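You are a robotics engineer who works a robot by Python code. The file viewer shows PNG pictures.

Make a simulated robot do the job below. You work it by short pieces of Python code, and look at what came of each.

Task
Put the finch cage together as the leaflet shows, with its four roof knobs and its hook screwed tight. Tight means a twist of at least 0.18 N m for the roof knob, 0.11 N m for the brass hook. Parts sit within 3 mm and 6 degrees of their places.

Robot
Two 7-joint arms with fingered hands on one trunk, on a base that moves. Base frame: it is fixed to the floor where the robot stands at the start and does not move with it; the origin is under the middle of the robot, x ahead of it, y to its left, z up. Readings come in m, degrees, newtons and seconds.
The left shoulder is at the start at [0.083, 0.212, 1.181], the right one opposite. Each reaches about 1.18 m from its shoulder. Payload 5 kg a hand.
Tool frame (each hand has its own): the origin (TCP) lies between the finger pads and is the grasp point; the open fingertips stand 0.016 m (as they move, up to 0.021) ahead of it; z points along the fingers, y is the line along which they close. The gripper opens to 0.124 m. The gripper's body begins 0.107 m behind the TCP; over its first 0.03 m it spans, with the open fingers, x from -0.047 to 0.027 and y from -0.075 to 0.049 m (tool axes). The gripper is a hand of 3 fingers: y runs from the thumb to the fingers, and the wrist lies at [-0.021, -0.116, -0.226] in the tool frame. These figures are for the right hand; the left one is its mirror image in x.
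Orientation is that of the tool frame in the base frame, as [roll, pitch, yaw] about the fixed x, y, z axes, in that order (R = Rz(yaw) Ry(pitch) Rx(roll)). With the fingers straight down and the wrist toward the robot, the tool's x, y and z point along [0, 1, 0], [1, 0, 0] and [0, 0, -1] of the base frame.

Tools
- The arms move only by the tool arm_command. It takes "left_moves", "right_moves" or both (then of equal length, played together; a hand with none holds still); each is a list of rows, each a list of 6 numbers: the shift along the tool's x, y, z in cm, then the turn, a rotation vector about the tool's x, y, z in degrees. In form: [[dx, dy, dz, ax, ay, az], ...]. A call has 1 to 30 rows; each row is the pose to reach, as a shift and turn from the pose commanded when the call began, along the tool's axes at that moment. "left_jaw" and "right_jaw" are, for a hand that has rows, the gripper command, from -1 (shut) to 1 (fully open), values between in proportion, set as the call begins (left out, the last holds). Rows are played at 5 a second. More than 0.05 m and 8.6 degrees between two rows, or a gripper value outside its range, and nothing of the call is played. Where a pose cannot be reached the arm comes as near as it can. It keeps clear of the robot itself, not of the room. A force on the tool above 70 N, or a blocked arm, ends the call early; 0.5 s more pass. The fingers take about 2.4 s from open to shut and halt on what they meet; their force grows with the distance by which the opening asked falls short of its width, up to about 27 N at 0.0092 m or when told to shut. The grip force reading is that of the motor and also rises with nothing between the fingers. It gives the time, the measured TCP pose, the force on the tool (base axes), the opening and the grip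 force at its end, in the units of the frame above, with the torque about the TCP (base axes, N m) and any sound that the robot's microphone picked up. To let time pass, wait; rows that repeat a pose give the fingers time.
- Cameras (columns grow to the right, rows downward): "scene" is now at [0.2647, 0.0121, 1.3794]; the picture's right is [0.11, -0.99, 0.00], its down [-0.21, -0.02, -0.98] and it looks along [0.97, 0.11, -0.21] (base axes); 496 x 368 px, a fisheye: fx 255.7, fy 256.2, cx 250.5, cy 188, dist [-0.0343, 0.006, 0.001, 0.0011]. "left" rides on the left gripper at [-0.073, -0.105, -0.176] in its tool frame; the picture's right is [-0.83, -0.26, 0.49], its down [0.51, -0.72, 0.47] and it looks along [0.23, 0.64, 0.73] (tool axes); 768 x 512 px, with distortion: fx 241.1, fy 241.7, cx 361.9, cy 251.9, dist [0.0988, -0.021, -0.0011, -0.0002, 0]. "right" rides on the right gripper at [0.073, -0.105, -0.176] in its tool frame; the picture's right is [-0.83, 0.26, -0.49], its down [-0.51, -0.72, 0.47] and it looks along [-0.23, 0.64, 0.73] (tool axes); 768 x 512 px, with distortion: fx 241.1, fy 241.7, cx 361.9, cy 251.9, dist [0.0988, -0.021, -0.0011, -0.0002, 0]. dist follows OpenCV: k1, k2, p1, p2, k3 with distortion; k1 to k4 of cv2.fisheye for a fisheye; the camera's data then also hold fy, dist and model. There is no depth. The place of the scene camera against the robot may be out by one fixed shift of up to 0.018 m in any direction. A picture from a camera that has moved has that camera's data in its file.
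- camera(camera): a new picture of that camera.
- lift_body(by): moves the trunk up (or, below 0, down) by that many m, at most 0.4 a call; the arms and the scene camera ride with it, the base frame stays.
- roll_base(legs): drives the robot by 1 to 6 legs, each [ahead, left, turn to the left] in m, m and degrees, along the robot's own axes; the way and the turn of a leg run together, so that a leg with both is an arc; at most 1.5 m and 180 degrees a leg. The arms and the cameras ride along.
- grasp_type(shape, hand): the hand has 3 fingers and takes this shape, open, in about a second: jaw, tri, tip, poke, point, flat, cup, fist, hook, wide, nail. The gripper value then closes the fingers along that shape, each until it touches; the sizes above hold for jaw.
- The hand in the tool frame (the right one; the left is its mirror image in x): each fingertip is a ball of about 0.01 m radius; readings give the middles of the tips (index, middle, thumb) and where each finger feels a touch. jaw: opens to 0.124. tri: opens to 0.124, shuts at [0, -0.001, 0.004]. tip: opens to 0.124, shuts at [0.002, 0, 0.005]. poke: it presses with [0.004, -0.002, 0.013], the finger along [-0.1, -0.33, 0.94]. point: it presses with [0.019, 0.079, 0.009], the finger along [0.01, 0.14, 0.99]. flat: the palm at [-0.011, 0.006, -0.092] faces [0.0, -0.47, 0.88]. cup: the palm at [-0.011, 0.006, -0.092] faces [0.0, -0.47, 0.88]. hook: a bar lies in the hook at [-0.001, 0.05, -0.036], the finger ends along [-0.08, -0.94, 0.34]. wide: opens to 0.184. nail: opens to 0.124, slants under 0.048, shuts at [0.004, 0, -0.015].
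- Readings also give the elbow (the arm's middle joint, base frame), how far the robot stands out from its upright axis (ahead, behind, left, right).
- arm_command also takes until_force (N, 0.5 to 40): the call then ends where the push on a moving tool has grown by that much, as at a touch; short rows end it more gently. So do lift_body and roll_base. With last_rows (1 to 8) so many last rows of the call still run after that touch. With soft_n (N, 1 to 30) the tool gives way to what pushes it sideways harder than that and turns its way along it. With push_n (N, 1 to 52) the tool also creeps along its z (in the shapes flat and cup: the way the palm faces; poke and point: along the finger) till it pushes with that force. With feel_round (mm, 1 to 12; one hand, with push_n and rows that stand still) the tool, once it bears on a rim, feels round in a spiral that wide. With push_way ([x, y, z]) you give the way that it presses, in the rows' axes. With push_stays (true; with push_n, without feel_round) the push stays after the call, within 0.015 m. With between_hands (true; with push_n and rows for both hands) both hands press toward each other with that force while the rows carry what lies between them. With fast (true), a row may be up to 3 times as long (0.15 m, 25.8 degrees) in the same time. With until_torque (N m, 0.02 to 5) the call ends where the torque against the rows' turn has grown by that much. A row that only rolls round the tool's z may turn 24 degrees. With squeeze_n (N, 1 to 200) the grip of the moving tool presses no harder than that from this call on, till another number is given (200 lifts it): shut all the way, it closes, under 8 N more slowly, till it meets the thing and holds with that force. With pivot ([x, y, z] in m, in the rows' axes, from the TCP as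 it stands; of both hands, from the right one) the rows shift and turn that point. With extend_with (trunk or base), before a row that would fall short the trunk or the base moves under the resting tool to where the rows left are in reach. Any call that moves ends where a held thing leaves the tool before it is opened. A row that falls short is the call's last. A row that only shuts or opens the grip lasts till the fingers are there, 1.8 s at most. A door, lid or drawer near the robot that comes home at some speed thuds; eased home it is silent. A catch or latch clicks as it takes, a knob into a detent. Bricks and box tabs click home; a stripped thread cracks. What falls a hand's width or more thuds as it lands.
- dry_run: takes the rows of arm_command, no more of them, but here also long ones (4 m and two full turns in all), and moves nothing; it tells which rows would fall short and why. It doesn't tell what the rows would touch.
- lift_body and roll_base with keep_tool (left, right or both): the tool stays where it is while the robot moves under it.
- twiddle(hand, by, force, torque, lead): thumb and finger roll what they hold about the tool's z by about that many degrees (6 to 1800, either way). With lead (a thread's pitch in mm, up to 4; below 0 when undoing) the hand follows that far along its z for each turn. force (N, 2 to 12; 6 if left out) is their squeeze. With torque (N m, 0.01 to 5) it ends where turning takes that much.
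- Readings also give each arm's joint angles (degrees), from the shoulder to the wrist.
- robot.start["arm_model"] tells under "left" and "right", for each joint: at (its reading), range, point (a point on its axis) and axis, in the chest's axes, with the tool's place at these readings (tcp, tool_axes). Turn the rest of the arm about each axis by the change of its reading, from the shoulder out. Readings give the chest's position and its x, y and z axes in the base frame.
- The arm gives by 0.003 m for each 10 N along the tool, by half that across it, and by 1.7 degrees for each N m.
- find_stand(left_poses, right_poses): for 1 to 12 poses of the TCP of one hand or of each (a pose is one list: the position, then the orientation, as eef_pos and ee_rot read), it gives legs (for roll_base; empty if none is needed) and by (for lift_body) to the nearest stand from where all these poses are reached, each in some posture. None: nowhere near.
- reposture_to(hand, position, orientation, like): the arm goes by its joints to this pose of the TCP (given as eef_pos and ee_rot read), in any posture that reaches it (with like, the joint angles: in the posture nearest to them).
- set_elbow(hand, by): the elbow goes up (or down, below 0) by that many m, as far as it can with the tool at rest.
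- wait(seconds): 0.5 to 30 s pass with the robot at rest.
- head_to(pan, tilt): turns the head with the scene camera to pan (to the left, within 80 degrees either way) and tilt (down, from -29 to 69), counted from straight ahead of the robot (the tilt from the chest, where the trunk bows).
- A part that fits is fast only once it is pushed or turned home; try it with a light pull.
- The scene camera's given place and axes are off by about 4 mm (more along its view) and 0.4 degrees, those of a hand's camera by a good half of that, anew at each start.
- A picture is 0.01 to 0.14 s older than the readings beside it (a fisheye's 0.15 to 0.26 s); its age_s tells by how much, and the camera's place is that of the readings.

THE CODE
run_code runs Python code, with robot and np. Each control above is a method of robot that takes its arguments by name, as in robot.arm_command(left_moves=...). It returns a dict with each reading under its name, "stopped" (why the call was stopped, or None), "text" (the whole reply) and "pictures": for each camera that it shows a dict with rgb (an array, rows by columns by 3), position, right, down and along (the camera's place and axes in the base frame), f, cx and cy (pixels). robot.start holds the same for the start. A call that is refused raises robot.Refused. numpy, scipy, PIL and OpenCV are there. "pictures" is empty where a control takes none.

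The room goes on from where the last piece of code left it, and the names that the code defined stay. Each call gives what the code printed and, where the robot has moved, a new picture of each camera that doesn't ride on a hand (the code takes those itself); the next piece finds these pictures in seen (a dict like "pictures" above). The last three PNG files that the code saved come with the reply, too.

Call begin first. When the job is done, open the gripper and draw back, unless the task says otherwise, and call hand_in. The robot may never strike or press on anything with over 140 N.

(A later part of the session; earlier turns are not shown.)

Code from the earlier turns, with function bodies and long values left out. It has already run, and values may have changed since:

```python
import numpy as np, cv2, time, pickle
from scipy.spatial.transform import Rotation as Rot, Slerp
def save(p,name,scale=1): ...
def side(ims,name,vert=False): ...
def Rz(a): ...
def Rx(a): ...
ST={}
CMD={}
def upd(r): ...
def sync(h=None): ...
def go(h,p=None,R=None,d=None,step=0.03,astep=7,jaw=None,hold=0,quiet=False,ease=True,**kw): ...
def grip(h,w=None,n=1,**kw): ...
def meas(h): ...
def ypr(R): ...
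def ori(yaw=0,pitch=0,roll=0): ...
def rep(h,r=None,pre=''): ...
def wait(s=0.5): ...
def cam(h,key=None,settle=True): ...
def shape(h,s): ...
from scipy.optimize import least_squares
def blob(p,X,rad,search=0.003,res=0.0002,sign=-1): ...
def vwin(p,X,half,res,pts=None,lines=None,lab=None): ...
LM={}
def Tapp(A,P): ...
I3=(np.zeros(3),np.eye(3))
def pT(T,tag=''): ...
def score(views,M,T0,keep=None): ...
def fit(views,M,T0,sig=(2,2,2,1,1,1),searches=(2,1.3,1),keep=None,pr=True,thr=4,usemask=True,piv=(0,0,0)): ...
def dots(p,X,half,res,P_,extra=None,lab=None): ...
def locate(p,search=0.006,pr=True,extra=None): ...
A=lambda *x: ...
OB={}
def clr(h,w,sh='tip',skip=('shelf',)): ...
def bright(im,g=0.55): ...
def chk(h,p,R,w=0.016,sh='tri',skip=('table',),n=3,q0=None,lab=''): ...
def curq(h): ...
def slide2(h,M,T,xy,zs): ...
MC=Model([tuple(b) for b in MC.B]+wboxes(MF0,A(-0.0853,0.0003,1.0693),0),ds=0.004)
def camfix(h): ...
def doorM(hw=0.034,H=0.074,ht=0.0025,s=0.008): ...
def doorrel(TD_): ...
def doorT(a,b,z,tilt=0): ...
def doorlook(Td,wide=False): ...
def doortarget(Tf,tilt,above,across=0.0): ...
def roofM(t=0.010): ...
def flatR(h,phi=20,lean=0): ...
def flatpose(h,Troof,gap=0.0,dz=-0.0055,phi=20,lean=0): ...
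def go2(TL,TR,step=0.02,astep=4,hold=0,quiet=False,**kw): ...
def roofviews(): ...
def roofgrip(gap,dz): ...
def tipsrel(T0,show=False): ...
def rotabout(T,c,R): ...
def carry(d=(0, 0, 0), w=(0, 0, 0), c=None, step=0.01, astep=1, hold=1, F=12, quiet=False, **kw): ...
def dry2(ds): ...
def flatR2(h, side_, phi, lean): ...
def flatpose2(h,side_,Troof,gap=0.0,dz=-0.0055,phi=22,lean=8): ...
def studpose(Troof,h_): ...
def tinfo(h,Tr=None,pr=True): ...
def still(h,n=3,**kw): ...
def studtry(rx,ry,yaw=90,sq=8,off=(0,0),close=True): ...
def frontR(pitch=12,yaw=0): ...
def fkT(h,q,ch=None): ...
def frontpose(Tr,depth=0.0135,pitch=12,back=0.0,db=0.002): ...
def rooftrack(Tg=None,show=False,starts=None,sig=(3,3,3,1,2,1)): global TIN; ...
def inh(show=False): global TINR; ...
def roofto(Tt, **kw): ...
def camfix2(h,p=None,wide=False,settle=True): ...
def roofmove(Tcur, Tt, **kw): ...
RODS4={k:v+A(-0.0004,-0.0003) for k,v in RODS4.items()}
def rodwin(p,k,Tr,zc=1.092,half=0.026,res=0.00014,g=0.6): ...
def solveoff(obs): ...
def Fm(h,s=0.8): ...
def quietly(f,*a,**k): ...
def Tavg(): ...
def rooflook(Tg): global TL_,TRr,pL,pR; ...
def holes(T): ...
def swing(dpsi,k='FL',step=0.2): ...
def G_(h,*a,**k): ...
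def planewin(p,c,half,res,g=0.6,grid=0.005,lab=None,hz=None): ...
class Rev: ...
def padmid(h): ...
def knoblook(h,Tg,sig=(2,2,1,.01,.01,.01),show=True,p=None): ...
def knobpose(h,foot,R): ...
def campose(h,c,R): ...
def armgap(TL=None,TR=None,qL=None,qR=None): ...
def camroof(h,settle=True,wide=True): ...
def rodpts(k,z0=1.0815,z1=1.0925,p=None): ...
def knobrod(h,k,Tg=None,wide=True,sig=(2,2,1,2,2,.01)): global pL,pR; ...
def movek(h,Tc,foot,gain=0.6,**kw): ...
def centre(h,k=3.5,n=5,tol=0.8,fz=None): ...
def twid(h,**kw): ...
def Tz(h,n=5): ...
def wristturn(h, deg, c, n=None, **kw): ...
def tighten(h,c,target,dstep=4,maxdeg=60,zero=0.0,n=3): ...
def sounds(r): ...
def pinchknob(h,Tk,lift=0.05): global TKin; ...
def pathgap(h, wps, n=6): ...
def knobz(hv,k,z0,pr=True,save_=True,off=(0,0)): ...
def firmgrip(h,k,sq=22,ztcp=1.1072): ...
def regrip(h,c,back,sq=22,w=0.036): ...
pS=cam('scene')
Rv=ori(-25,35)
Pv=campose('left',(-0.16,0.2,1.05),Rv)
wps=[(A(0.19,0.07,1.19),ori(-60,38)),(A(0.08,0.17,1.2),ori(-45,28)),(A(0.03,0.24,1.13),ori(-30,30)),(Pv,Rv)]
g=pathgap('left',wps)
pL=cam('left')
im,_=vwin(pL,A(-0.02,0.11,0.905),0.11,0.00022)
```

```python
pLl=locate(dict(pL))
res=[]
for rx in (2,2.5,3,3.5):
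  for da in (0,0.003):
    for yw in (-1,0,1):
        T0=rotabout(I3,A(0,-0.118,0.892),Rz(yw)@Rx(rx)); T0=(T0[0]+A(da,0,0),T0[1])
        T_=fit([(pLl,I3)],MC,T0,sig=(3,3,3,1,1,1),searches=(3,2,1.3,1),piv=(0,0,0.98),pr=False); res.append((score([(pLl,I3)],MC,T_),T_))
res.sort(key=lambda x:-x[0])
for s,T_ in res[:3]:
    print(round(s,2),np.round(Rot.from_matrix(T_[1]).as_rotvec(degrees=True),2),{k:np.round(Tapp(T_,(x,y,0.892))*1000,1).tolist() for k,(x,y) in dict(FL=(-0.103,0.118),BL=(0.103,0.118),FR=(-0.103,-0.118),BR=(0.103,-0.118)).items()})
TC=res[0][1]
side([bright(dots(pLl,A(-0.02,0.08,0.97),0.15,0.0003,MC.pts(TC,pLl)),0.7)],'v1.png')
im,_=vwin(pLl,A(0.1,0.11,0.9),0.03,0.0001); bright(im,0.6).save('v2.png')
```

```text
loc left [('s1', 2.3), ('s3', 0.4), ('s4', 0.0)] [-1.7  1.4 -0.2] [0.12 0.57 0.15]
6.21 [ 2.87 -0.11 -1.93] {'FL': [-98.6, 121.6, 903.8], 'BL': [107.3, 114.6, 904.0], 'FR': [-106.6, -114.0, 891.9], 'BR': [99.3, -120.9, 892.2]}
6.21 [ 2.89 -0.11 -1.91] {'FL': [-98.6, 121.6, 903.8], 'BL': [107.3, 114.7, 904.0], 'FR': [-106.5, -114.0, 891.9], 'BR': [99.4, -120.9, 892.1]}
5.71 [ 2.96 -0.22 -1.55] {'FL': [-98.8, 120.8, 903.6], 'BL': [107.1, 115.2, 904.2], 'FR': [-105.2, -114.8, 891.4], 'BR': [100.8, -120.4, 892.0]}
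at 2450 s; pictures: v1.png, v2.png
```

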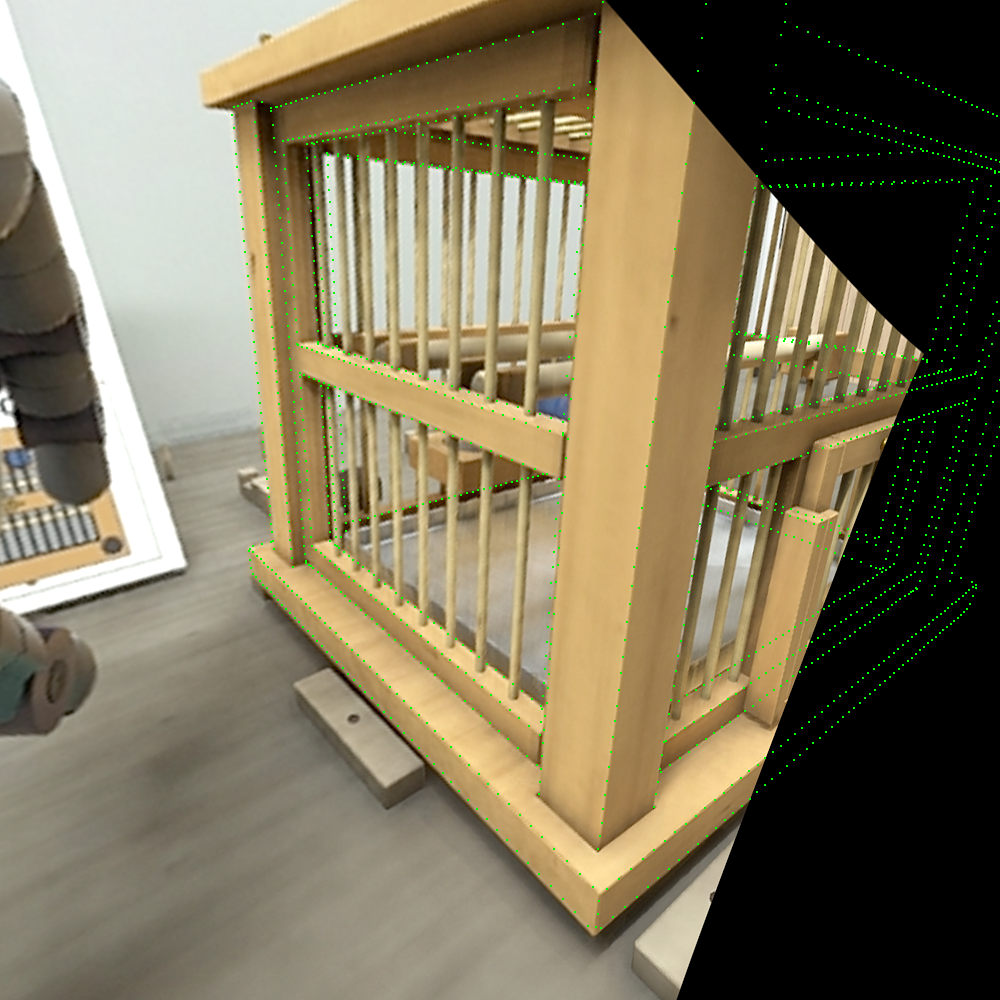

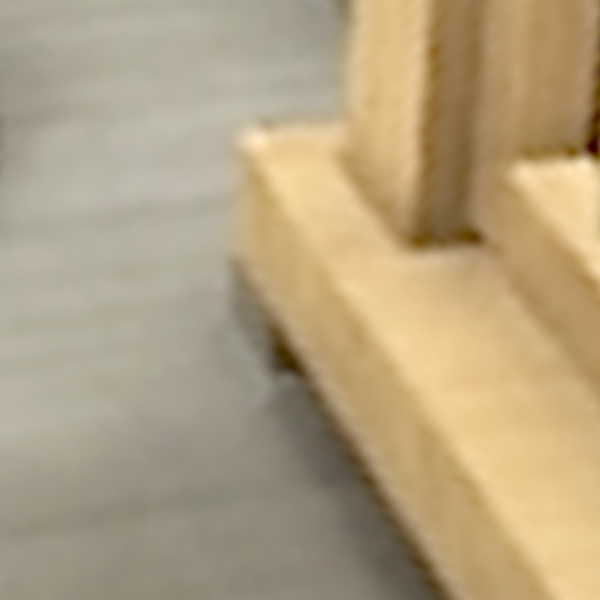

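```python
def cagefit(p,T0s):
    res=[]
    for T0 in T0s:
        T_=fit([(p,I3)],MC,T0,sig=(3,3,3,1,1,1),searches=(3,2,1.3,1),piv=(0,0,0.98),pr=False); res.append((score([(p,I3)],MC,T_),T_))
    s,T_=max(res,key=lambda x:x[0])
    print(round(s,2),np.round(Rot.from_matrix(T_[1]).as_rotvec(degrees=True),2),{k:np.round(Tapp(T_,(x,y,0.892))*1000,1).tolist() for k,(x,y) in dict(FL=(-0.103,0.118),BL=(0.103,0.118),FR=(-0.103,-0.118),BR=(0.103,-0.118)).items()})
    return T_
def tiltT(rx,yw,da=0,db=0):
    T0=rotabout(I3,A(0,-0.118,0.892),Rz(yw)@Rx(rx)); return (T0[0]+A(da,db,0),T0[1])
TC=cagefit(pL,[tiltT(rx,yw,da) for rx in (2.5,3) for yw in (-2,-1,0) for da in (-0.002,0,0.002)])
print('s3 seen',blob(pL,LM['s3'][0],0.002,search=0.005))
print(OB['postFL'],OB['sideL'])
edge=Tapp(TC,(-0.075,0.110,0.935)); print('post rear-left edge',edge)
grip('left',0.04,quiet=True); r=robot.wait(seconds=0.5); ftL=np.array(r['left_fingertips']); print(ftL)
for yaw,rl in ((-20,30),(-30,30),(-20,40),(-35,20)):
    R=Rz(yaw)@Rx(-rl)@ori(0,10)
    c=edge+A(0.008,0.0055,0); p=c-R@ftL[0]
    print(yaw,rl,'z',np.round(R[:,2],2),'thumb',np.round(p+R@ftL[2],3))
    chk('left',p,R,0.04,'tip',skip=(),q0=curq('left'),n=5)
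```

```text
6.25 [ 2.93 -0.27 -1.42] {'FL': [-97.5, 120.1, 904.5], 'BL': [108.4, 114.9, 905.3], 'FR': [-103.4, -115.6, 892.4], 'BR': [102.6, -120.7, 893.2]}
s3 seen (array([478.9875, 328.9881]), np.float32(0.16210285), array([0.0021, 0.1239, 0.8998]))
((np.float64(-0.095), np.float64(0.09000000000000001), 0.9), (np.float64(-0.07500000000000001), np.float64(0.11), 1.071)) ((-0.079, 0.0955, 0.9), (0.079, 0.104, 1.069))
post rear-left edge [-0.07    0.1092  0.9471]
[[-0.0011  0.0307  0.0058]
 [ 0.0116 -0.0052 -0.0565]
 [-0.0002 -0.0311  0.0038]]
-20 30 z [-0.01 -0.52 -0.85] thumb [-0.121  0.132  0.939]
 left [ 33.  56. -41. 124.  49. -41.  46.] err 0.0000 marg 20 arm [(0.037, 6, 'roof'), (0.039, 6, 'postFL')] fing [(-0.0, 16, 'sideL'), (0.0, 17, 'sideL'), (0.001, 18, 'sideL'), (0.001, 19, 'sideL')]
-30 30 z [-0.1  -0.51 -0.85] thumb [-0.117  0.142  0.939]
 left [ 39.  58. -46. 119.  68. -38.  27.] err 0.0000 marg 25 arm [(0.037, 6, 'roof'), (0.041, 6, 'postFL')] fing [(-0.002, 16, 'sideL'), (-0.001, 17, 'sideL'), (0.0, 18, 'sideL'), (0.001, 15, 'sideL')]
-20 40 z [-0.05 -0.65 -0.75] thumb [-0.121  0.131  0.94 ]
 left [ 32.  58. -41. 120.  62. -32.  41.] err 0.0000 marg 24 arm [(0.054, 6, 'postFL'), (0.054, 6, 'roof')] fing [(0.001, 17, 'sideL'), (0.001, 18, 'sideL'), (0.001, 19, 'sideL'), (0.002, 16, 'sideL')]
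-35 20 z [-0.05 -0.38 -0.93] thumb [-0.113  0.148  0.939]
 left [ 44.  58. -50. 121.  62. -42.  24.] err 0.0000 marg 23 arm [(0.021, 6, 'roof'), (0.025, 6, 'postFL')] fing [(-0.005, 16, 'sideL'), (-0.003, 15, 'sideL'), (-0.003, 17, 'sideL'), (-0.002, 14, 'sideL')]
at 2453 s; pictures: scene
```

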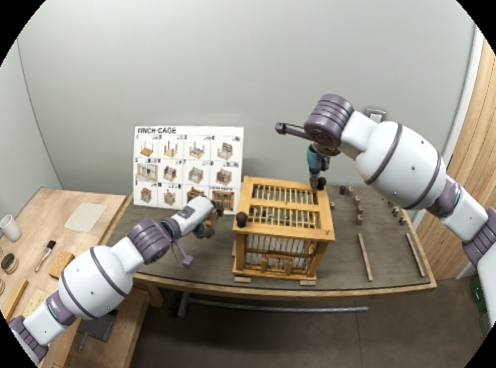

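```python
Rp=Rz(-20)@Rx(-30)@ori(0,10)
cI=A(-0.070+0.016,0.1095+0.0065,0.934); pp=cI-Rp@ftL[0]
wps=[(pp+A(0.02,0.05,0.025),Rp),(pp+A(0.002,0.015,0.006),Rp)]
g=pathgap('left',wps)
for T1 in wps: G_('left',*T1,step=0.012,astep=4,quiet=True)
pL=cam('left'); TC=cagefit(pL,[TC]+[tiltT(2.9,yw,da) for yw in (-2,-1) for da in (0,0.002)])
o,r=tinfo('left',TC)
side([bright(dots(pL,A(-0.075,0.11,0.94),0.06,0.00016,MC.pts(TC,pL)),0.7)],'v1.png'); print(Fm('right')[0])
```

```text
gap 0.251 room (0.016, 39, 'sideL') q [ 36.  59. -45. 121.  51. -37.  45.]
5.3 [ 2.66 -0.48 -1.42] {'FL': [-95.4, 118.5, 903.0], 'BL': [110.5, 113.4, 904.6], 'FR': [-101.2, -117.1, 892.0], 'BR': [104.7, -122.3, 893.6]}
   idx c [-59.6 134.  927.8]
   thb c [-118.8  149.8  919.3]
   F [-0.31, 0.12, -0.25] w 0.0405 gf 0.1 t 2459.0
[0.3087 1.0282 0.06  ]
at 2460 s; pictures: scene, v1.png
```

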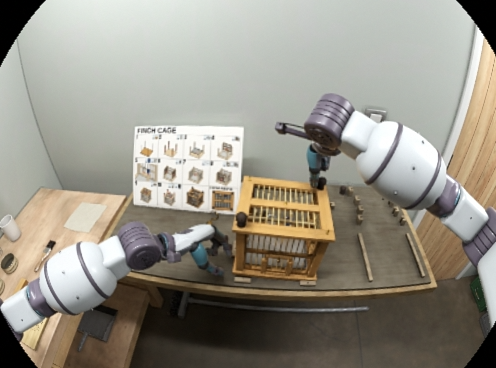

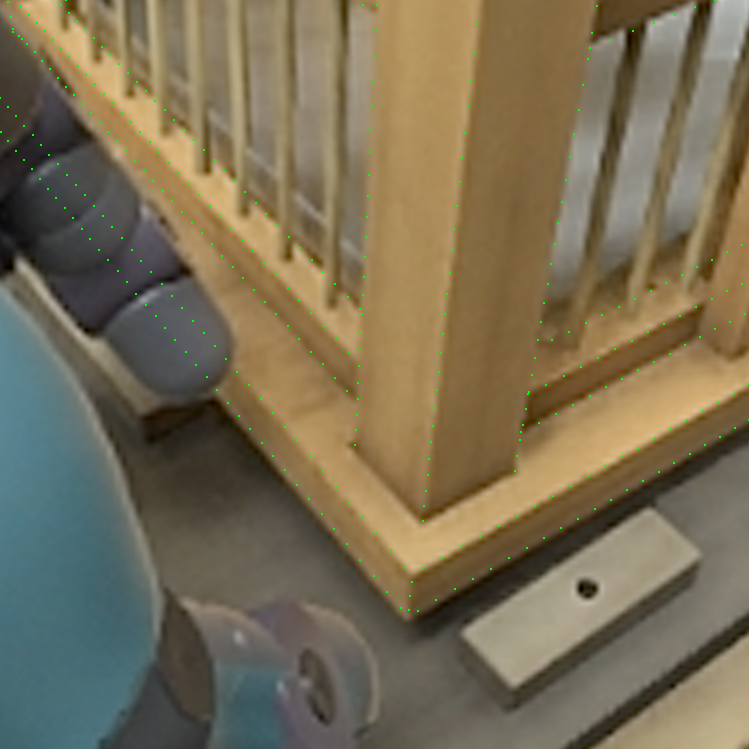

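```python
r=go('left',d=TC[1]@A(-0.001,-0.019,-0.004),step=0.0015,ease=False,filt=0,until_force=2.5); sync('left'); tinfo('left',TC)
def both():
    r=robot.wait(seconds=0.6); upd(r); print('  L',np.round(Rz(-7.6)@np.array(r['left_mean force']),1),'R',np.round(Rz(-7.6)@np.array(r['right_mean force']),1),np.round(meas('left')[0]*1000,1),r.get('left_touch'),sounds(r)); return Rz(-7.6)@np.array(r['left_mean force']),Rz(-7.6)@np.array(r['right_mean force'])
for i in range(5):
    r=go('left',d=A(-0.002,0,0),step=0.0007,ease=False,filt=0,quiet=True); s=sounds(r)
    if s: print(s)
    FL_,FR_=both()
    if np.linalg.norm(FL_)>6 or np.linalg.norm(FR_)>3.5: break
pL=cam('left'); TC=cagefit(pL,[TC]+[tiltT(rx,yw,0.002) for yw in (-1.5,-0.5) for rx in (0,2,2.9)])
side([bright(dots(pL,A(-0.075,0.11,0.94),0.06,0.00016,MC.pts(TC,pL)),0.7)],'v1.png')
```

```text
L t=2463 p=[-0.0819  0.1238  0.9372] o=[-30.3  -8.7 -15.1] F=[-0.  -0.1  1. ] T=[-0.01 -0.02  0.  ] w=0.0405 g=0.0 elb=[-0.5   0.6   1.08] |left_touch: [[-0.0045, 0.0318, 0.0172], None, None]
   idx c [-60.2 114.1 926.4]
   thb c [-119.4  130.   918. ]
   F [0.0, 0.53, 0.09] w 0.0405 gf 0.1 t 2463.2
  L [0.2 0.3 0.5] R [ 0.5  1.3 -0. ] [-84.1 123.7 934.7] [[-0.0051, 0.0325, 0.0174], None, None] []
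  L [0.3 0.2 0.8] R [0.2 0.9 0.2] [-86.2 123.9 935. ] [[-0.0035, 0.0323, 0.0169], None, None] []
  L [-0.   0.1 -0.1] R [ 0.4  1.5 -0.2] [-87.1 124.1 934.5] None []
  L [-0.1  0.7 -0.2] R [0.3 1.  0.3] [-89.5 125.3 933.1] [[-0.0038, 0.0321, 0.0173], None, None] []
  L [0.3 0.4 0.7] R [0.2 1.3 0.1] [-90.6 123.4 935.2] [[-0.0046, 0.0313, 0.0153], None, None] []
5.14 [ 2.64 -0.67 -1.35] {'FL': [-96.4, 118.7, 902.8], 'BL': [109.5, 113.8, 905.1], 'FR': [-101.9, -117.0, 891.9], 'BR': [104.0, -121.9, 894.2]}
at 2471 s; pictures: scene, v1.png
```

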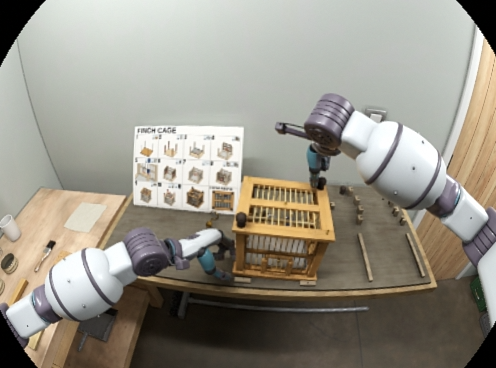

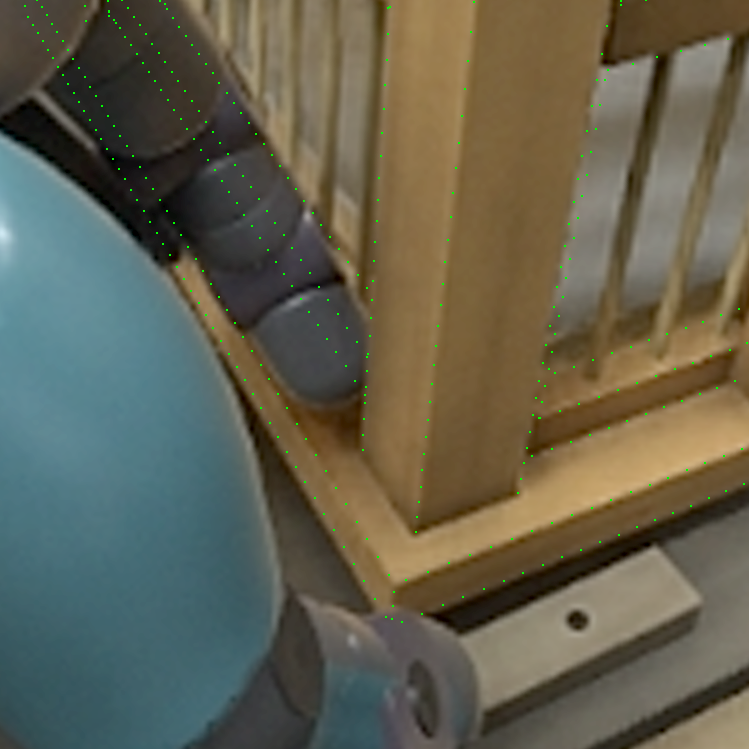

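```python
for i in range(5):
    r=go('left',d=A(-0.0015,0,0),step=0.0005,ease=False,filt=0,quiet=True); s=sounds(r)
    if s: print(s)
    FL_,FR_=both()
    if np.linalg.norm(FL_)>9 or np.linalg.norm(FR_)>3.5: break
pL=cam('left'); TC=cagefit(pL,[TC]+[tiltT(rx,yw,0.002) for yw in (-1.5,-0.5) for rx in (0,2,2.9)])
side([bright(dots(pL,A(-0.075,0.11,0.94),0.06,0.00016,MC.pts(TC,pL)),0.7)],'v1.png')
```

```text
L [1.  0.3 1.1] R [0.2 1.4 0.6] [-92.4 124.9 933.9] [[-0.0048, 0.0261, 0.0103], None, None] []
  L [3.1 0.4 0.2] R [ 0.8  1.6 -0.4] [-94.7 125.3 934.6] [[-0.0053, 0.0236, 0.0074], None, None] []
  L [4.  1.4 0.1] R [ 0.3  1.8 -0.3] [-95.9 124.  934.6] [[-0.0056, 0.0232, 0.0077], None, None] []
  L [ 3.4  1.6 -0.2] R [ 0.1  1.3 -0.1] [-97.  124.3 934.8] [[-0.0065, 0.0247, 0.0077], None, None] []
  L [0.9 1.9 0.5] R [ 1.   6.5 -0.3] [-99.6 125.7 933.8] [[-0.0067, 0.0262, 0.0092], None, None] []
5.24 [ 1.69 -0.23 -0.11] {'FL': [-101.6, 116.7, 899.2], 'BL': [104.4, 116.3, 900.1], 'FR': [-102.1, -119.2, 892.3], 'BR': [103.9, -119.6, 893.1]}
at 2480 s; pictures: scene, v1.png
```

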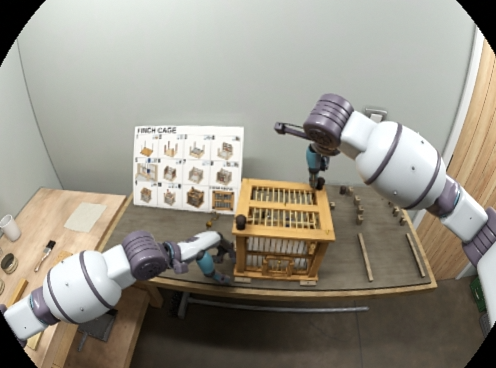

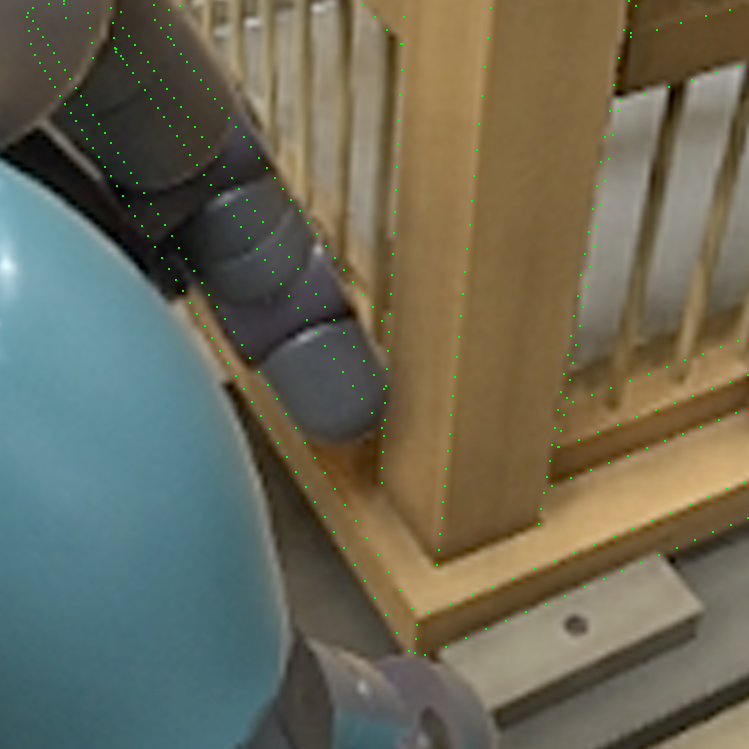

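```python
for i in range(6):
    r=go('right',d=A(0,0.0025,0.0004),step=0.0004,ease=False,filt=0,quiet=True); s=sounds(r)
    if s: print(s)
    FL_,FR_=both()
    if np.linalg.norm(FR_)<0.9: break
pL=cam('left'); TC=cagefit(pL,[TC]+[tiltT(rx,yw,0.001) for yw in (0,) for rx in (0,0.8,1.6)])
side([bright(dots(pL,A(-0.075,0.11,0.94),0.06,0.00016,MC.pts(TC,pL)),0.7)],'v1.png')
```

```text
L [ 1.2  0.8 -0.6] R [1.4 5.4 0.2] [-99.3 125.1 933.4] [[-0.0068, 0.0257, 0.0077], None, None] []
  L [ 1.6  2.1 -1.1] R [0.1 5.1 0.4] [-99.4 125.2 933.8] [[-0.0067, 0.026, 0.0085], None, None] []
  L [ 2.1  2.3 -1.2] R [ 1.2  3.4 -0.2] [-99.3 125.1 933.7] [[-0.0069, 0.0254, 0.0085], None, None] []
  L [ 2.3  2.3 -1. ] R [ 0.3  0.3 -0.2] [-99.4 125.  933.8] [[-0.0077, 0.0258, 0.0086], None, None] []
5.45 [-0.1  -0.3   0.01] {'FL': [-102.7, 115.3, 891.5], 'BL': [103.3, 115.4, 892.5], 'FR': [-102.6, -120.7, 891.9], 'BR': [103.4, -120.6, 892.9]}
at 2489 s; pictures: scene, v1.png
```

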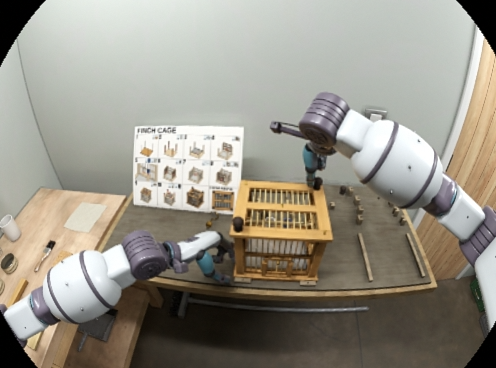

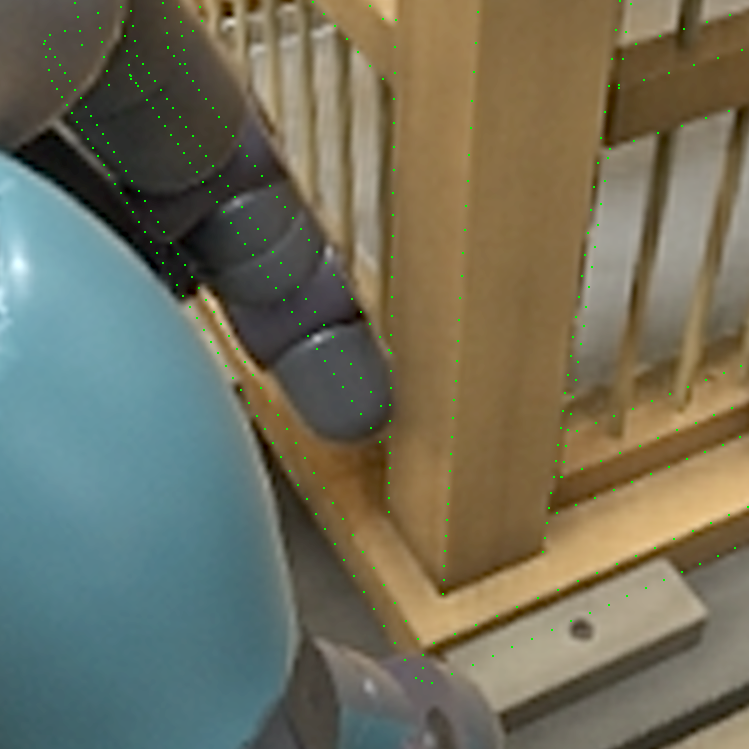

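```python
G_('left',d=A(0.004,0.004,0.001),step=0.001,filt=0,quiet=True)
G_('left',d=A(0.0,0.06,0.04),step=0.01,quiet=True)
G_('right',d=A(0,0.005,0.002),step=0.001,filt=0,quiet=True)
G_('right',d=A(0,0,0.06),step=0.01,quiet=True)
OB['kFL']=((-0.099,0.086,1.08),(-0.072,0.113,1.117)); OB['kBR']=((0.072,-0.113,1.08),(0.099,-0.086,1.117))
G_('right',A(0.085,-0.1,1.18),ori(35,0),step=0.01,astep=6,quiet=True)
for sh in ('jaw','tri'):
    shape('right',sh)
    for w in (0.04,0.025,0.018):
        grip('right',w,quiet=True); r=robot.wait(seconds=0.5); print(sh,w,r['right_gripper_width'],np.round(np.array(r['right_fingertips'])*1000,1).tolist())
pL=cam('left'); im,_=vwin(pL,A(0,0.05,0.98),0.16,0.00035); bright(im,0.7).save('v1.png')
```

```text
R t=2501 p=[ 0.085  -0.1021  1.1796] o=[-0.2 -0.2 34.8] F=[ 0.3 -0.8  0.2] T=[-0.01  0.01  0.  ] w=0.1156 g=0.0 elb=[-0.27 -0.5   1.25]
jaw 0.04 0.0392 [[7.9, 29.7, 4.4], [-15.8, 30.4, 4.0], [0.1, -30.4, 3.6]]
jaw 0.025 0.0239 [[7.9, 21.7, 5.4], [-16.3, 21.3, 5.5], [0.9, -22.7, 4.7]]
jaw 0.018 0.0172 [[7.8, 18.5, 5.7], [-16.3, 19.3, 4.6], [0.5, -20.5, 2.9]]
R t=2507 p=[ 0.0849 -0.1021  1.1797] o=[-0.2 -0.2 34.8] F=[ 0.1  0.6 -0.1] T=[-0.02 -0.06  0.  ] w=0.1213 g=0.0 elb=[-0.27 -0.5   1.25]
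tri 0.04 0.0398 [[12.0, 29.1, 4.9], [-13.3, 29.6, 4.7], [0.3, -30.5, 4.4]]
tri 0.025 0.0232 [[12.1, 21.7, 5.2], [-11.5, 22.2, 5.1], [0.0, -22.3, 3.2]]
tri 0.018 0.0189 [[12.6, 18.6, 5.0], [-11.2, 17.5, 4.9], [-0.9, -20.4, 2.6]]
at 2514 s; pictures: scene, v1.png
```

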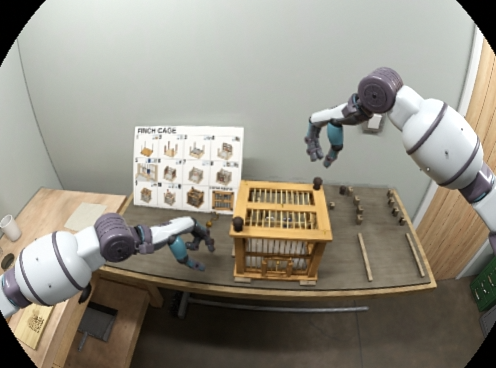

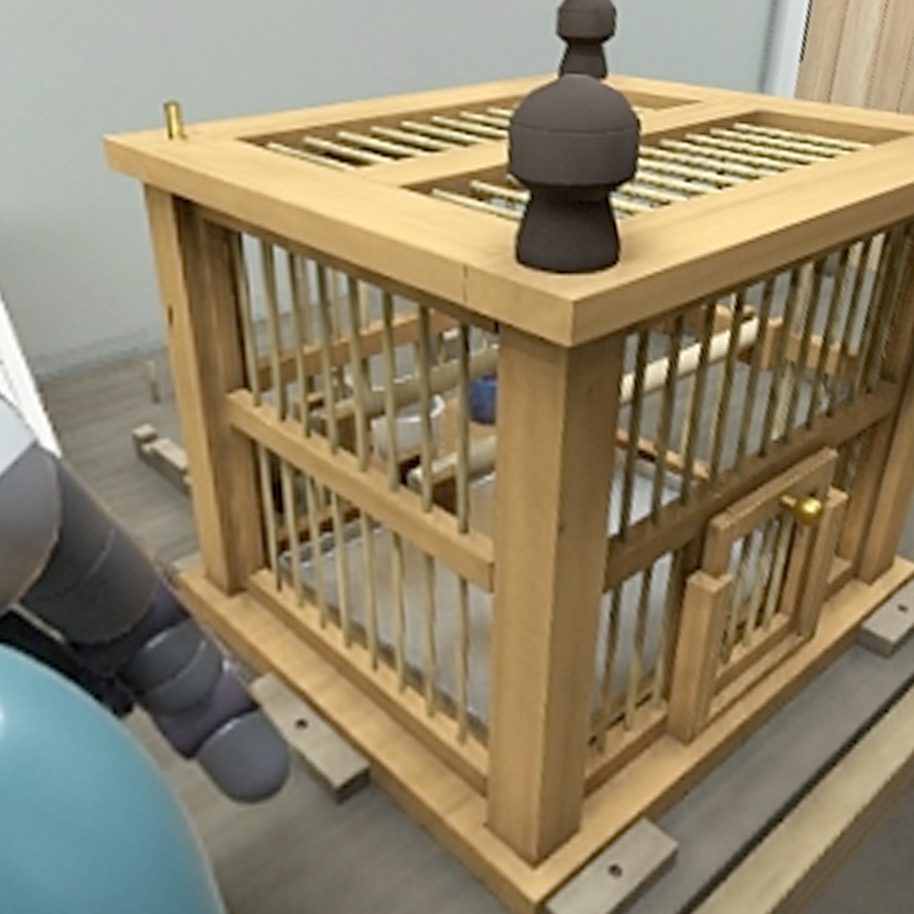

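```python
CT={'right':A(0.0,0.0015,0.004),'left':A(0.0,0.0015,0.004)}
def triapproach(h,k,R):
    grip(h,0.036,quiet=True)
    kk=A(*RODS4[k],1.0804)
    G_(h,kk+A(0,0,0.065)-R@CT[h],R,step=0.01,astep=6,hold=1,quiet=True)
    T_,p=knoblook(h,(kk,np.eye(3)),sig=(2,2,0.2,.01,.01,.01),show=False); pT(T_,'knob seen')
    kk2=0.5*(kk+T_[0]); kk2[2]=kk[2]
    G_(h,kk2+A(0,0,0.0228)-R@CT[h],R,step=0.004,hold=1,until_force=3,quiet=True)
    F0,T0_=Tz(h,6); print('free',np.round(F0,2),np.round(T0_,3))
    return kk2,T0_[2]
def trigrip(h,kk,sq=16):
    grip(h,None,n=3,squeeze_n=5,quiet=True); centre(h,fz=0,tol=1.0,n=5)
    grip(h,None,n=2,squeeze_n=sq,quiet=True); centre(h,fz=0,tol=1.5,n=3)
    o,r=tinfo(h,(kk,np.eye(3))); print(np.round(np.array(r[h+'_fingertips'])*1000,1).tolist())
    # knob axis from the three tip centres
    cs=[Tapp((kk,np.eye(3)),x[0])[:2] for x in o]; rr=(0.0202,0.0202,0.021)
    s=least_squares(lambda c:[np.linalg.norm(c-ci)-ri for ci,ri in zip(cs,rr)],kk[:2]); print('axis',np.round(s.x*1000,1),'res',np.round(s.fun*1000,1))
    return A(*s.x,1.103)+(CMD[h][0]-meas(h)[0])
RK=ori(35,0)
kk,z0=triapproach('right','BR',RK)
cK=trigrip('right',kk)
```

```text
knob seen [  85.2 -101.4 1080.4] [ 0. -0.  0.]
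free [-0.05 -0.05 -0.1 ] [0.005 0.003 0.027]
  F [2.36 1.06 0.81] Tq [ 0.02 -0.03  0.  ] [  83.5 -101.7 1107.4]
  F [1.11 0.71 0.57] Tq [ 0.04 -0.04  0.  ] [  83.7 -101.5 1107.4]
  F [-1.09 -0.08  0.06] Tq [0.03 0.02 0.01] [  83.3 -100.9 1107.3]
  F [-0.37  0.43  0.07] Tq [-0.01 -0.06  0.01] [  83.2 -100.8 1107.3]
  F [-1.24 -0.78 -0.22] Tq [ 0.01 -0.02  0.04] [  83.1 -101.1 1106.9]
   idx c [ 3.8 18.7 22. ] touch-c [-3.1 -5.8 -0.6] |6.6|
   mid c [18.5 -0.4 22.3] touch-c [-7.5 -0.8  0.6] |7.5|
   thb c [-19.7 -11.2  23.7] touch-c [6.4 5.5 0.1] |8.4|
   F [-1.54, -0.83, -0.46] w 0.0169 gf 16.0 t 2530.5
[[12.4, 15.5, 4.5], [-11.7, 16.7, 4.2], [1.2, -20.9, 2.8]]
axis [  83.3 -101.5] res [-0.  -0.  -0.1]
at 2531 s; pictures: scene
```

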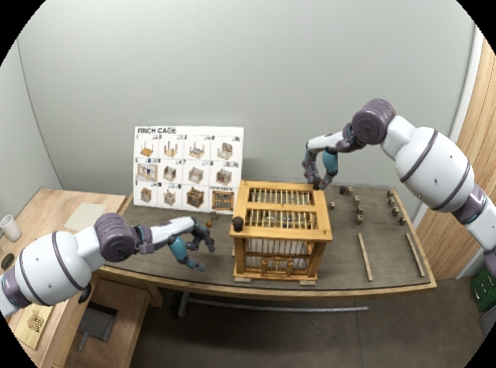

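```python
def tighten(h,c,target,dstep=4,maxdeg=60,zero=0.0,n=3,fmax=4.5):
    tot=0; log=[]
    r=robot.wait(seconds=0.5); ft0=np.array(r[h+'_fingertips'])
    while tot<maxdeg:
        r=wristturn(h,dstep,c); tot+=dstep
        if r['stopped']: print('stopped',r['stopped']); break
        F,Tq=Tz(h,n); tq=Tq[2]-zero
        ft=np.array(ST[h+'_fingertips']); dev=np.abs(ft-ft0)[:,:2].max()
        if tq>target-0.03 and dev<0.005 and np.linalg.norm(F)<fmax:
            F,T2=Tz(h,3); tq=(tq*n+3*(T2[2]-zero))/(n+3)
        log.append((tot,tq)); print('  %d deg: Tz %.3f'%(tot,tq),'F',np.round(F,1),'yaw %.1f'%ypr(meas(h)[1])[2],'gf',ST[h+'_grip_force'],'x',np.round(ft[:,0]*1000,1),'dev %.1f'%(dev*1000))
        if tq>=target: break
        if dev>0.005 or np.linalg.norm(F)>fmax: print('guard'); break
        if np.linalg.norm(F[:2])>2:
            d=A(F[0],F[1],0)/4000; go(h,d=d,step=0.002,filt=0,quiet=True,ease=False); c=c+d
    return log
lg=tighten('right',cK,0.245,dstep=4,maxdeg=40,zero=0.01)
```

```text
4 deg: Tz 0.090 F [-2.8  0.1 -0. ] yaw 31.4 gf 16.4 x [ 12.4 -11.7  -0.1] dev 1.3
  8 deg: Tz 0.123 F [0.2 0.1 0.3] yaw 27.3 gf 15.8 x [ 12.4 -11.6   0.1] dev 1.3
  12 deg: Tz 0.153 F [-2.8  2.3  0.3] yaw 23.4 gf 15.9 x [ 13.7 -12.2   1.7] dev 1.6
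  16 deg: Tz 0.120 F [-0.4  0.1  0.1] yaw 19.3 gf 15.4 x [ 12.4 -12.2  -0.2] dev 1.8
  20 deg: Tz 0.170 F [-0.1  2.   0. ] yaw 15.4 gf 15.6 x [ 12.4 -12.2  -0.7] dev 1.9
  24 deg: Tz 0.212 F [ 0.3  1.1 -0.1] yaw 11.5 gf 15.8 x [ 12.7 -12.5  -0.7] dev 1.9
  28 deg: Tz 0.070 F [ 0.8  3.5 -0. ] yaw 7.3 gf 15.4 x [ 12.1 -12.5   2.7] dev 1.5
  32 deg: Tz 0.017 F [-0.2  4.7 -0.1] yaw 3.4 gf 15.7 x [ 12.1 -12.7   1.5] dev 1.3
guard
at 2555 s; pictures: scene
```

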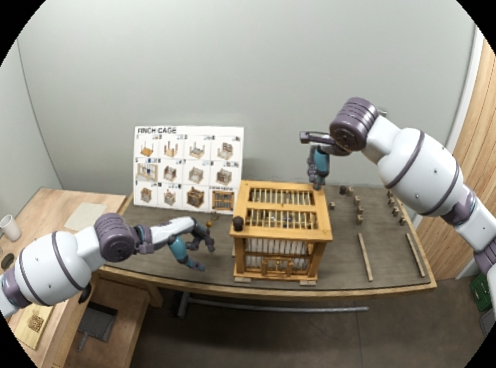

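```python
r=robot.wait(seconds=1); print(r['text'])
tinfo('right',(kk,np.eye(3)))
pL=cam('left'); TCn=cagefit(pL,[I3,tiltT(1,0),tiltT(0.5,0)])
im,_=vwin(pL,A(0.085,-0.1,1.1),0.05,0.0002); im2=bright(dots(pL,A(-0.06,0.09,0.95),0.1,0.0004,MC.pts(TCn,pL)),0.7); side([bright(im,0.7),im2],'v1.png')
```

```text
time: 2555.6
left_eef_pos: [0.6684, 0.146, 0.9756]
left_ee_rot: [169.9, 30.0, 77.2]
left_wrist_force: [0.3, -0.7, -0.3]
left_mean force: [0.22, -0.29, -0.22]
left_ft_torque: [-0.01, -0.02, 0.01]
left_gripper_width: 0.0405
left_grip_force: 0.1
left_shape: tip
left_fingertips: [[-0.0008, 0.0293, 0.0049], [0.0124, -0.0036, -0.057], [0.0002, -0.0327, 0.0041]]
left_joint angles: [30.6, 64.5, -36.1, 124.4, 60.0, -37.2, 39.5]
left_elbow: [0.1827, 0.5458, 1.1465]
right_eef_pos: [0.8835, -0.1168, 1.1078]
right_ee_rot: [-179.9, -0.4, 100.8]
right_wrist_force: [-1.5, 4.9, 0.0]
right_mean force: [-0.58, 4.92, -0.1]
right_ft_torque: [0.02, 0.02, 0.01]
right_gripper_width: 0.0163
right_grip_force: 15.9
right_shape: tri
right_fingertips: [[0.0121, 0.0142, 0.0045], [-0.0127, 0.0176, 0.0054], [0.0015, -0.0196, 0.0025]]
right_touch: [[0.0067, 0.0104, 0.005], [-0.0093, 0.0128, 0.0046], [-0.001, -0.0124, 0.0036]]
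right_joint angles: [77.7, 40.2, -60.2, 108.5, 45.0, -86.3, 54.1]
right_elbow: [0.5879, -0.5385, 1.2091]
trunk travel left (down, up): [-0.538, 0.026]
robot x, y, heading: [0.145, -0.1011, 7.5]
stands out: [0.801, 0.26, 0.73, 0.588]
chest position: [0.1497, -0.0975, 1.3599]
chest axes: [[0.9667, 0.128, -0.2214], [-0.1314, 0.9913, -0.0006], [0.2194, 0.0296, 0.9752]]
head pan, tilt: [4.9, 38.0]
   idx c [11.  13.5 22.9] touch-c [-4.  -6.5 -0.8] |7.7|
   mid c [ 15.9 -11.1  21.9] touch-c [-5.5  3.6  0.6] |6.6|
   thb c [-22.1   1.   24.9] touch-c [ 8.  -1.7 -0.8] |8.2|
   F [-0.62, 4.9, -0.28] w 0.0162 gf 15.3 t 2556.2
5.53 [ 0.02 -0.31 -0.21] {'FL': [-100.8, 116.8, 891.9], 'BL': [105.2, 116.0, 893.0], 'FR': [-101.7, -119.2, 891.8], 'BR': [104.3, -120.0, 892.9]}
at 2557 s; pictures: scene, v1.png
```

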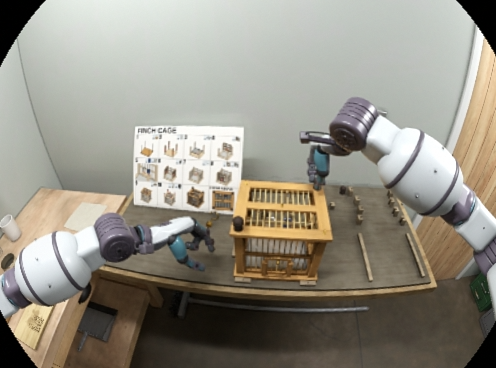

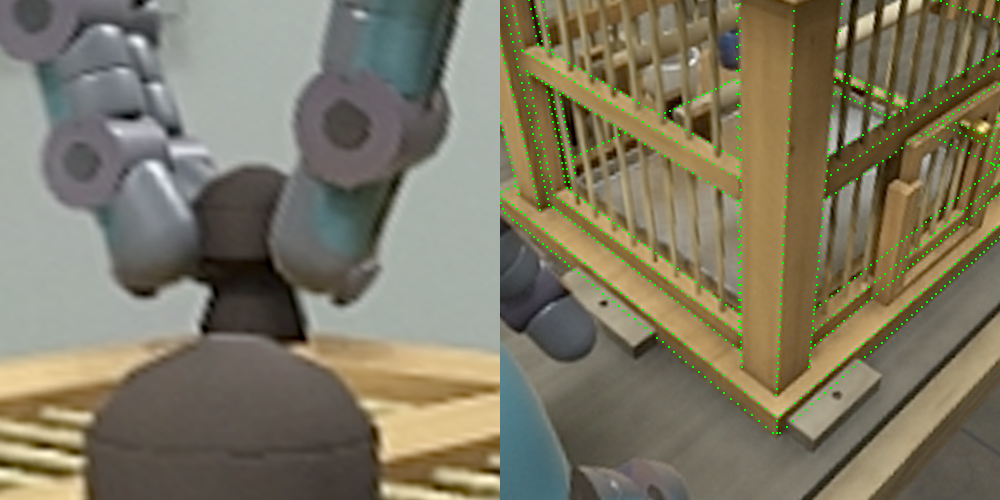

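```python
print([k for k in ST.keys()])
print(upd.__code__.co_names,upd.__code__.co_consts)
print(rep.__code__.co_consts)
grip('right',0.036,n=2)
```

```text
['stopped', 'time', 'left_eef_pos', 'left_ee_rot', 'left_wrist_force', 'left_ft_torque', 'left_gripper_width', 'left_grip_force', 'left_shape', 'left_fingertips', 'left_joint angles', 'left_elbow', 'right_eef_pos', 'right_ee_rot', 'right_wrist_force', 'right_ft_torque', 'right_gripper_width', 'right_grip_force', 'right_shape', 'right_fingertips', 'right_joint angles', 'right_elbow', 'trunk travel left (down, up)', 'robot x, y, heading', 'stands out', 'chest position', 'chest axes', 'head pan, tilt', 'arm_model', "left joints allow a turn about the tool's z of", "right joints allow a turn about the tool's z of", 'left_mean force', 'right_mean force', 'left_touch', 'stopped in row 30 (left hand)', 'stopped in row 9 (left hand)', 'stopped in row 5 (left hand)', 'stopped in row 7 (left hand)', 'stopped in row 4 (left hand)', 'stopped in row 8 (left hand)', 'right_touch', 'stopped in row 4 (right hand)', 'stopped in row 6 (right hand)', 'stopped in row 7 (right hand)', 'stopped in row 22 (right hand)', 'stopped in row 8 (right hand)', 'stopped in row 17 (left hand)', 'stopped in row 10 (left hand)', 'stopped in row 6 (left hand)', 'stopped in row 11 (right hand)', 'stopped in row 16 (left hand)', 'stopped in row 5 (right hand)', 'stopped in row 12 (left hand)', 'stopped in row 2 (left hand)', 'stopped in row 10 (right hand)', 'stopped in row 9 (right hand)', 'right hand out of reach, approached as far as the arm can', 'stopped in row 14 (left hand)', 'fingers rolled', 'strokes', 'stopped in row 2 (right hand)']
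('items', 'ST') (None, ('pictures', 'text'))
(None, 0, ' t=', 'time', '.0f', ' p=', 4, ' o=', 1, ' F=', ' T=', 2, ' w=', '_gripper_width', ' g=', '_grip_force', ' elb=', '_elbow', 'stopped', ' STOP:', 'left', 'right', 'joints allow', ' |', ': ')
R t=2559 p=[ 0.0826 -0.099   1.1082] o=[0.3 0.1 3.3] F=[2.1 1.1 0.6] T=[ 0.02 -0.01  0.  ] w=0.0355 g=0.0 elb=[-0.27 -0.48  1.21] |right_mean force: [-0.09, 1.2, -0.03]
at 2559 s; pictures: scene
```

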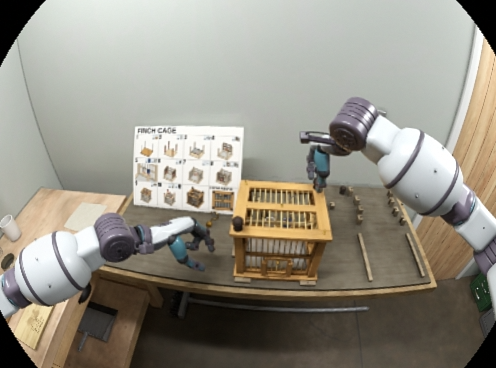

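```python
_upd0=upd
ODD=[]
def upd(r):
    for l in sounds(r):
        if not l.startswith(('stopped','fingers rolled','strokes')): ODD.append((r.get('time'),l)); print('ODD',l)
    return _upd0(r)
RK=ori(35,0); ax=A(0.0833,-0.1015,1.103)
p=ax-RK@CT['right']
G_('right',p+A(0,0,0.0003),RK,step=0.002,astep=6,hold=1,filt=0)
cK=trigrip('right',kk,sq=200)
```

```text
R t=2561 p=[ 0.0826 -0.1031  1.1087] o=[ 0.2 -0.2 35. ] F=[0.7 0.1 0.6] T=[0.   0.01 0.  ] w=0.0355 g=0.0 elb=[-0.28 -0.51  1.22]
  F [ 0.84  0.96 -0.05] Tq [ 0.03 -0.03 -0.01] [  82.8 -102.9 1108.4]
  F [0.56 0.44 1.71] Tq [0.06 0.01 0.04] [  82.7 -101.6 1107.5]
  F [0.76 0.39 2.05] Tq [ 0.03 -0.    0.01] [  82.7 -101.6 1107.5]
  F [0.49 0.29 0.33] Tq [ 0.01 -0.03  0.01] [  82.8 -101.6 1107.7]
  F [-1.7  -0.81 -0.21] Tq [0.   0.01 0.05] [  82.3 -101.7 1107.4]
  F [-0.55 -0.23  0.26] Tq [ 0.01 -0.    0.04] [  82.1 -102.5 1108.4]
   idx c [ 3.9 18.1 22.8] touch-c [-0.9 -5.4  0.8] |5.6|
   mid c [19.  -2.2 23.8] touch-c [-6.5 -0.   0.4] |6.5|
   thb c [-18.1 -11.6  24.8] touch-c [6.8 3.9 0.6] |7.9|
   F [-0.84, -0.44, 0.13] w 0.0175 gf 26.8 t 2569.8
[[12.2, 16.9, 5.3], [-13.0, 17.5, 4.2], [0.7, -18.2, 3.1]]
axis [  84.2 -102. ] res [-0.4 -0.5 -0.7]
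at 2570 s; pictures: scene
```

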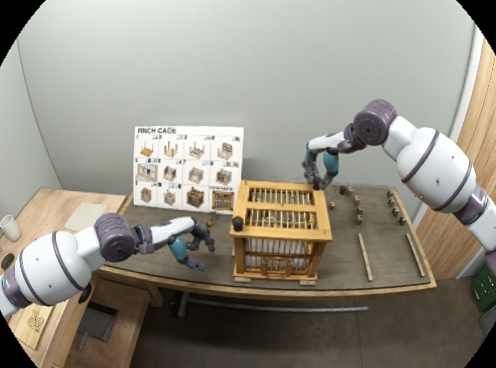

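```python
def stroke(h,c,deg,lim):
    r=wristturn(h,deg,c,n=int(np.ceil(deg/2)),until_torque=lim)
    if r['stopped']: sync(h)
    t1=(Rz(-7.6)@np.array(r[h+'_ft_torque']))[2]
    ts=[]
    for i in range(4):
        rr=upd(robot.wait(seconds=0.5)); ts.append(rr[h+'_ft_torque'][2])
    F=Rz(-7.6)@np.array(rr[h+'_mean force']); ft=np.array(rr[h+'_fingertips'])
    print('Tz',round(t1,2),ts,'mean %.3f'%np.mean([t1]+ts),'F',np.round(F,1),'yaw %.1f'%ypr(meas(h)[1])[2],np.round(ft[:,:2]*1000,1).tolist(),(r['stopped'] or '')[:60])
    return np.mean([t1]+ts),F
for i in range(3):
    t,F=stroke('right',cK,8,0.26)
    if t>0.245 or np.linalg.norm(F)>4: break
```

```text
Tz 0.19 [0.21, 0.2, 0.21, 0.19] mean 0.200 F [0.  1.9 0.3] yaw 27.5 [[14.0, 16.2], [-12.5, 18.1], [-1.0, -18.1]] 
Tz 0.21 [0.19, 0.25, 0.22, 0.23] mean 0.220 F [-2.9 -1.  -0.2] yaw 19.5 [[14.0, 16.2], [-12.5, 18.1], [0.1, -17.9]] 
Tz 0.29 [0.24, 0.2, 0.16, 0.13] mean 0.204 F [-1.4  4.6 -0.2] yaw 11.5 [[12.3, 15.2], [-12.5, 18.1], [1.8, -17.9]]
at 2579 s; pictures: scene
```

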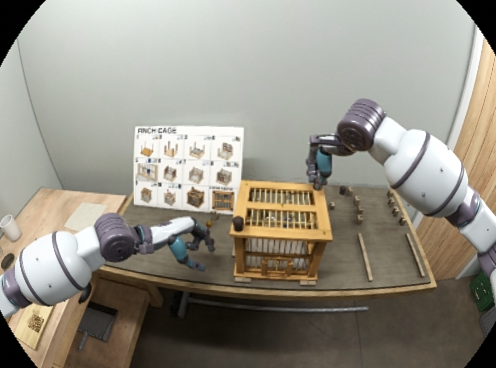

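```python
grip('right',0.036,n=2,quiet=True)
RK=ori(60,0); ax=A(0.0836,-0.1017,1.103)
G_('right',ax-RK@CT['right']+A(0,0,0.0003),RK,step=0.002,astep=6,hold=1,filt=0)
cK=trigrip('right',kk,sq=200)
for i in range(3):
    t,F=stroke('right',cK,8 if i==0 else 6,0.26)
    if t>0.245 or np.linalg.norm(F)>4: break
```

```text
R t=2584 p=[ 0.0821 -0.1041  1.1078] o=[-0.1  0.  60.1] F=[-0.1 -0.8 -0.2] T=[0.02 0.05 0.  ] w=0.037 g=0.1 elb=[-0.28 -0.5   1.22]
  F [-0.45  0.75  0.05] Tq [-0.02 -0.03 -0.02] [  82.3 -103.7 1107.6]
  F [-0.05  0.05 -0.16] Tq [ 0.05  0.   -0.01] [  82.4 -103.8 1107.4]
   idx c [-4.6 17.6 21.8] touch-c [ 1.1 -5.9  0.5] |6.1|
   mid c [16.8  6.4 22. ] touch-c [-5.8 -3.3  0.2] |6.7|
   thb c [-11.1 -18.6  24.6] touch-c [ 3.5  5.3 -0.7] |6.5|
   F [-0.42, 0.13, -0.25] w 0.0168 gf 27.2 t 2588.7
[[12.1, 16.8, 5.2], [-12.0, 17.8, 5.1], [-0.3, -17.8, 2.4]]
axis [  84.  -102.4] res [-0.7 -0.8 -1.2]
Tz 0.15 [0.1, 0.2, 0.21, 0.13] mean 0.158 F [-3.4  0.4 -0.1] yaw 52.4 [[11.4, 16.5], [-12.0, 17.8], [-1.6, -18.4]] 
Tz 0.27 [0.27, 0.21, 0.23, 0.21] mean 0.238 F [-0.8 -0.9  0.1] yaw 46.6 [[13.3, 16.2], [-14.8, 18.0], [-0.4, -17.6]] 
Tz 0.28 [0.25, 0.25, 0.27, 0.24] mean 0.258 F [ 1.3 -0.8 -0.1] yaw 40.6 [[13.3, 16.2], [-12.7, 18.4], [0.1, -18.2]]
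at 2598 s; pictures: scene
```

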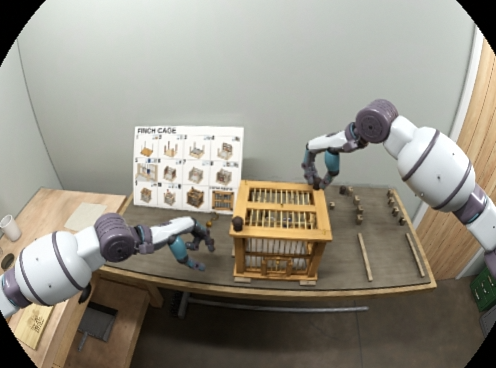

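```python
grip('right',0.04,n=2,quiet=True)
G_('right',d=A(0,0,0.07),step=0.012,quiet=True)
shape('right','tip'); grip('right',0.04,quiet=True)
RK=ori(30,12); K3=A(0.3105,-0.267,0.8925)
wps=[(A(0.2,-0.22,1.15),ori(35,8)),(A(0.27,-0.265,1.03),RK),(K3+A(-0.012,-0.007,0.075),RK)]
g=pathgap('right',wps); assert min(g)>0.015
for T1 in wps: G_('right',*T1,step=0.02,astep=5,quiet=True)
wait(0.5); print(curq('right'),clr('right',0.04,skip=()))
T_,p=knoblook('right',(K3,np.eye(3)),sig=(2,2,0.2,.01,.01,.01)); pT(T_)
save(p,'v2.png',1.3)
```

```text
R t=2602 p=[ 0.0804 -0.1021  1.1774] o=[ 0.2  0.  40.2] F=[ 0.1 -0.1 -0.5] T=[ 0.02 -0.03  0.02] w=0.1197 g=0.1 elb=[-0.27 -0.5   1.24]
gap 0.351 room (0.031, 36, 'wall') q [ 68.  34. -44.  60.  70. -49. -23.]
[ 71.7  35.8 -52.   59.3  76.1 -45.3 -22. ] [(0.03, 36, 'wall'), (0.031, 37, 'wall'), (0.031, 38, 'wall')]
 [ 307.1 -263.8  892.5] [-0. -0. -0.]
at 2613 s; pictures: scene, v1.png, v2.png
```

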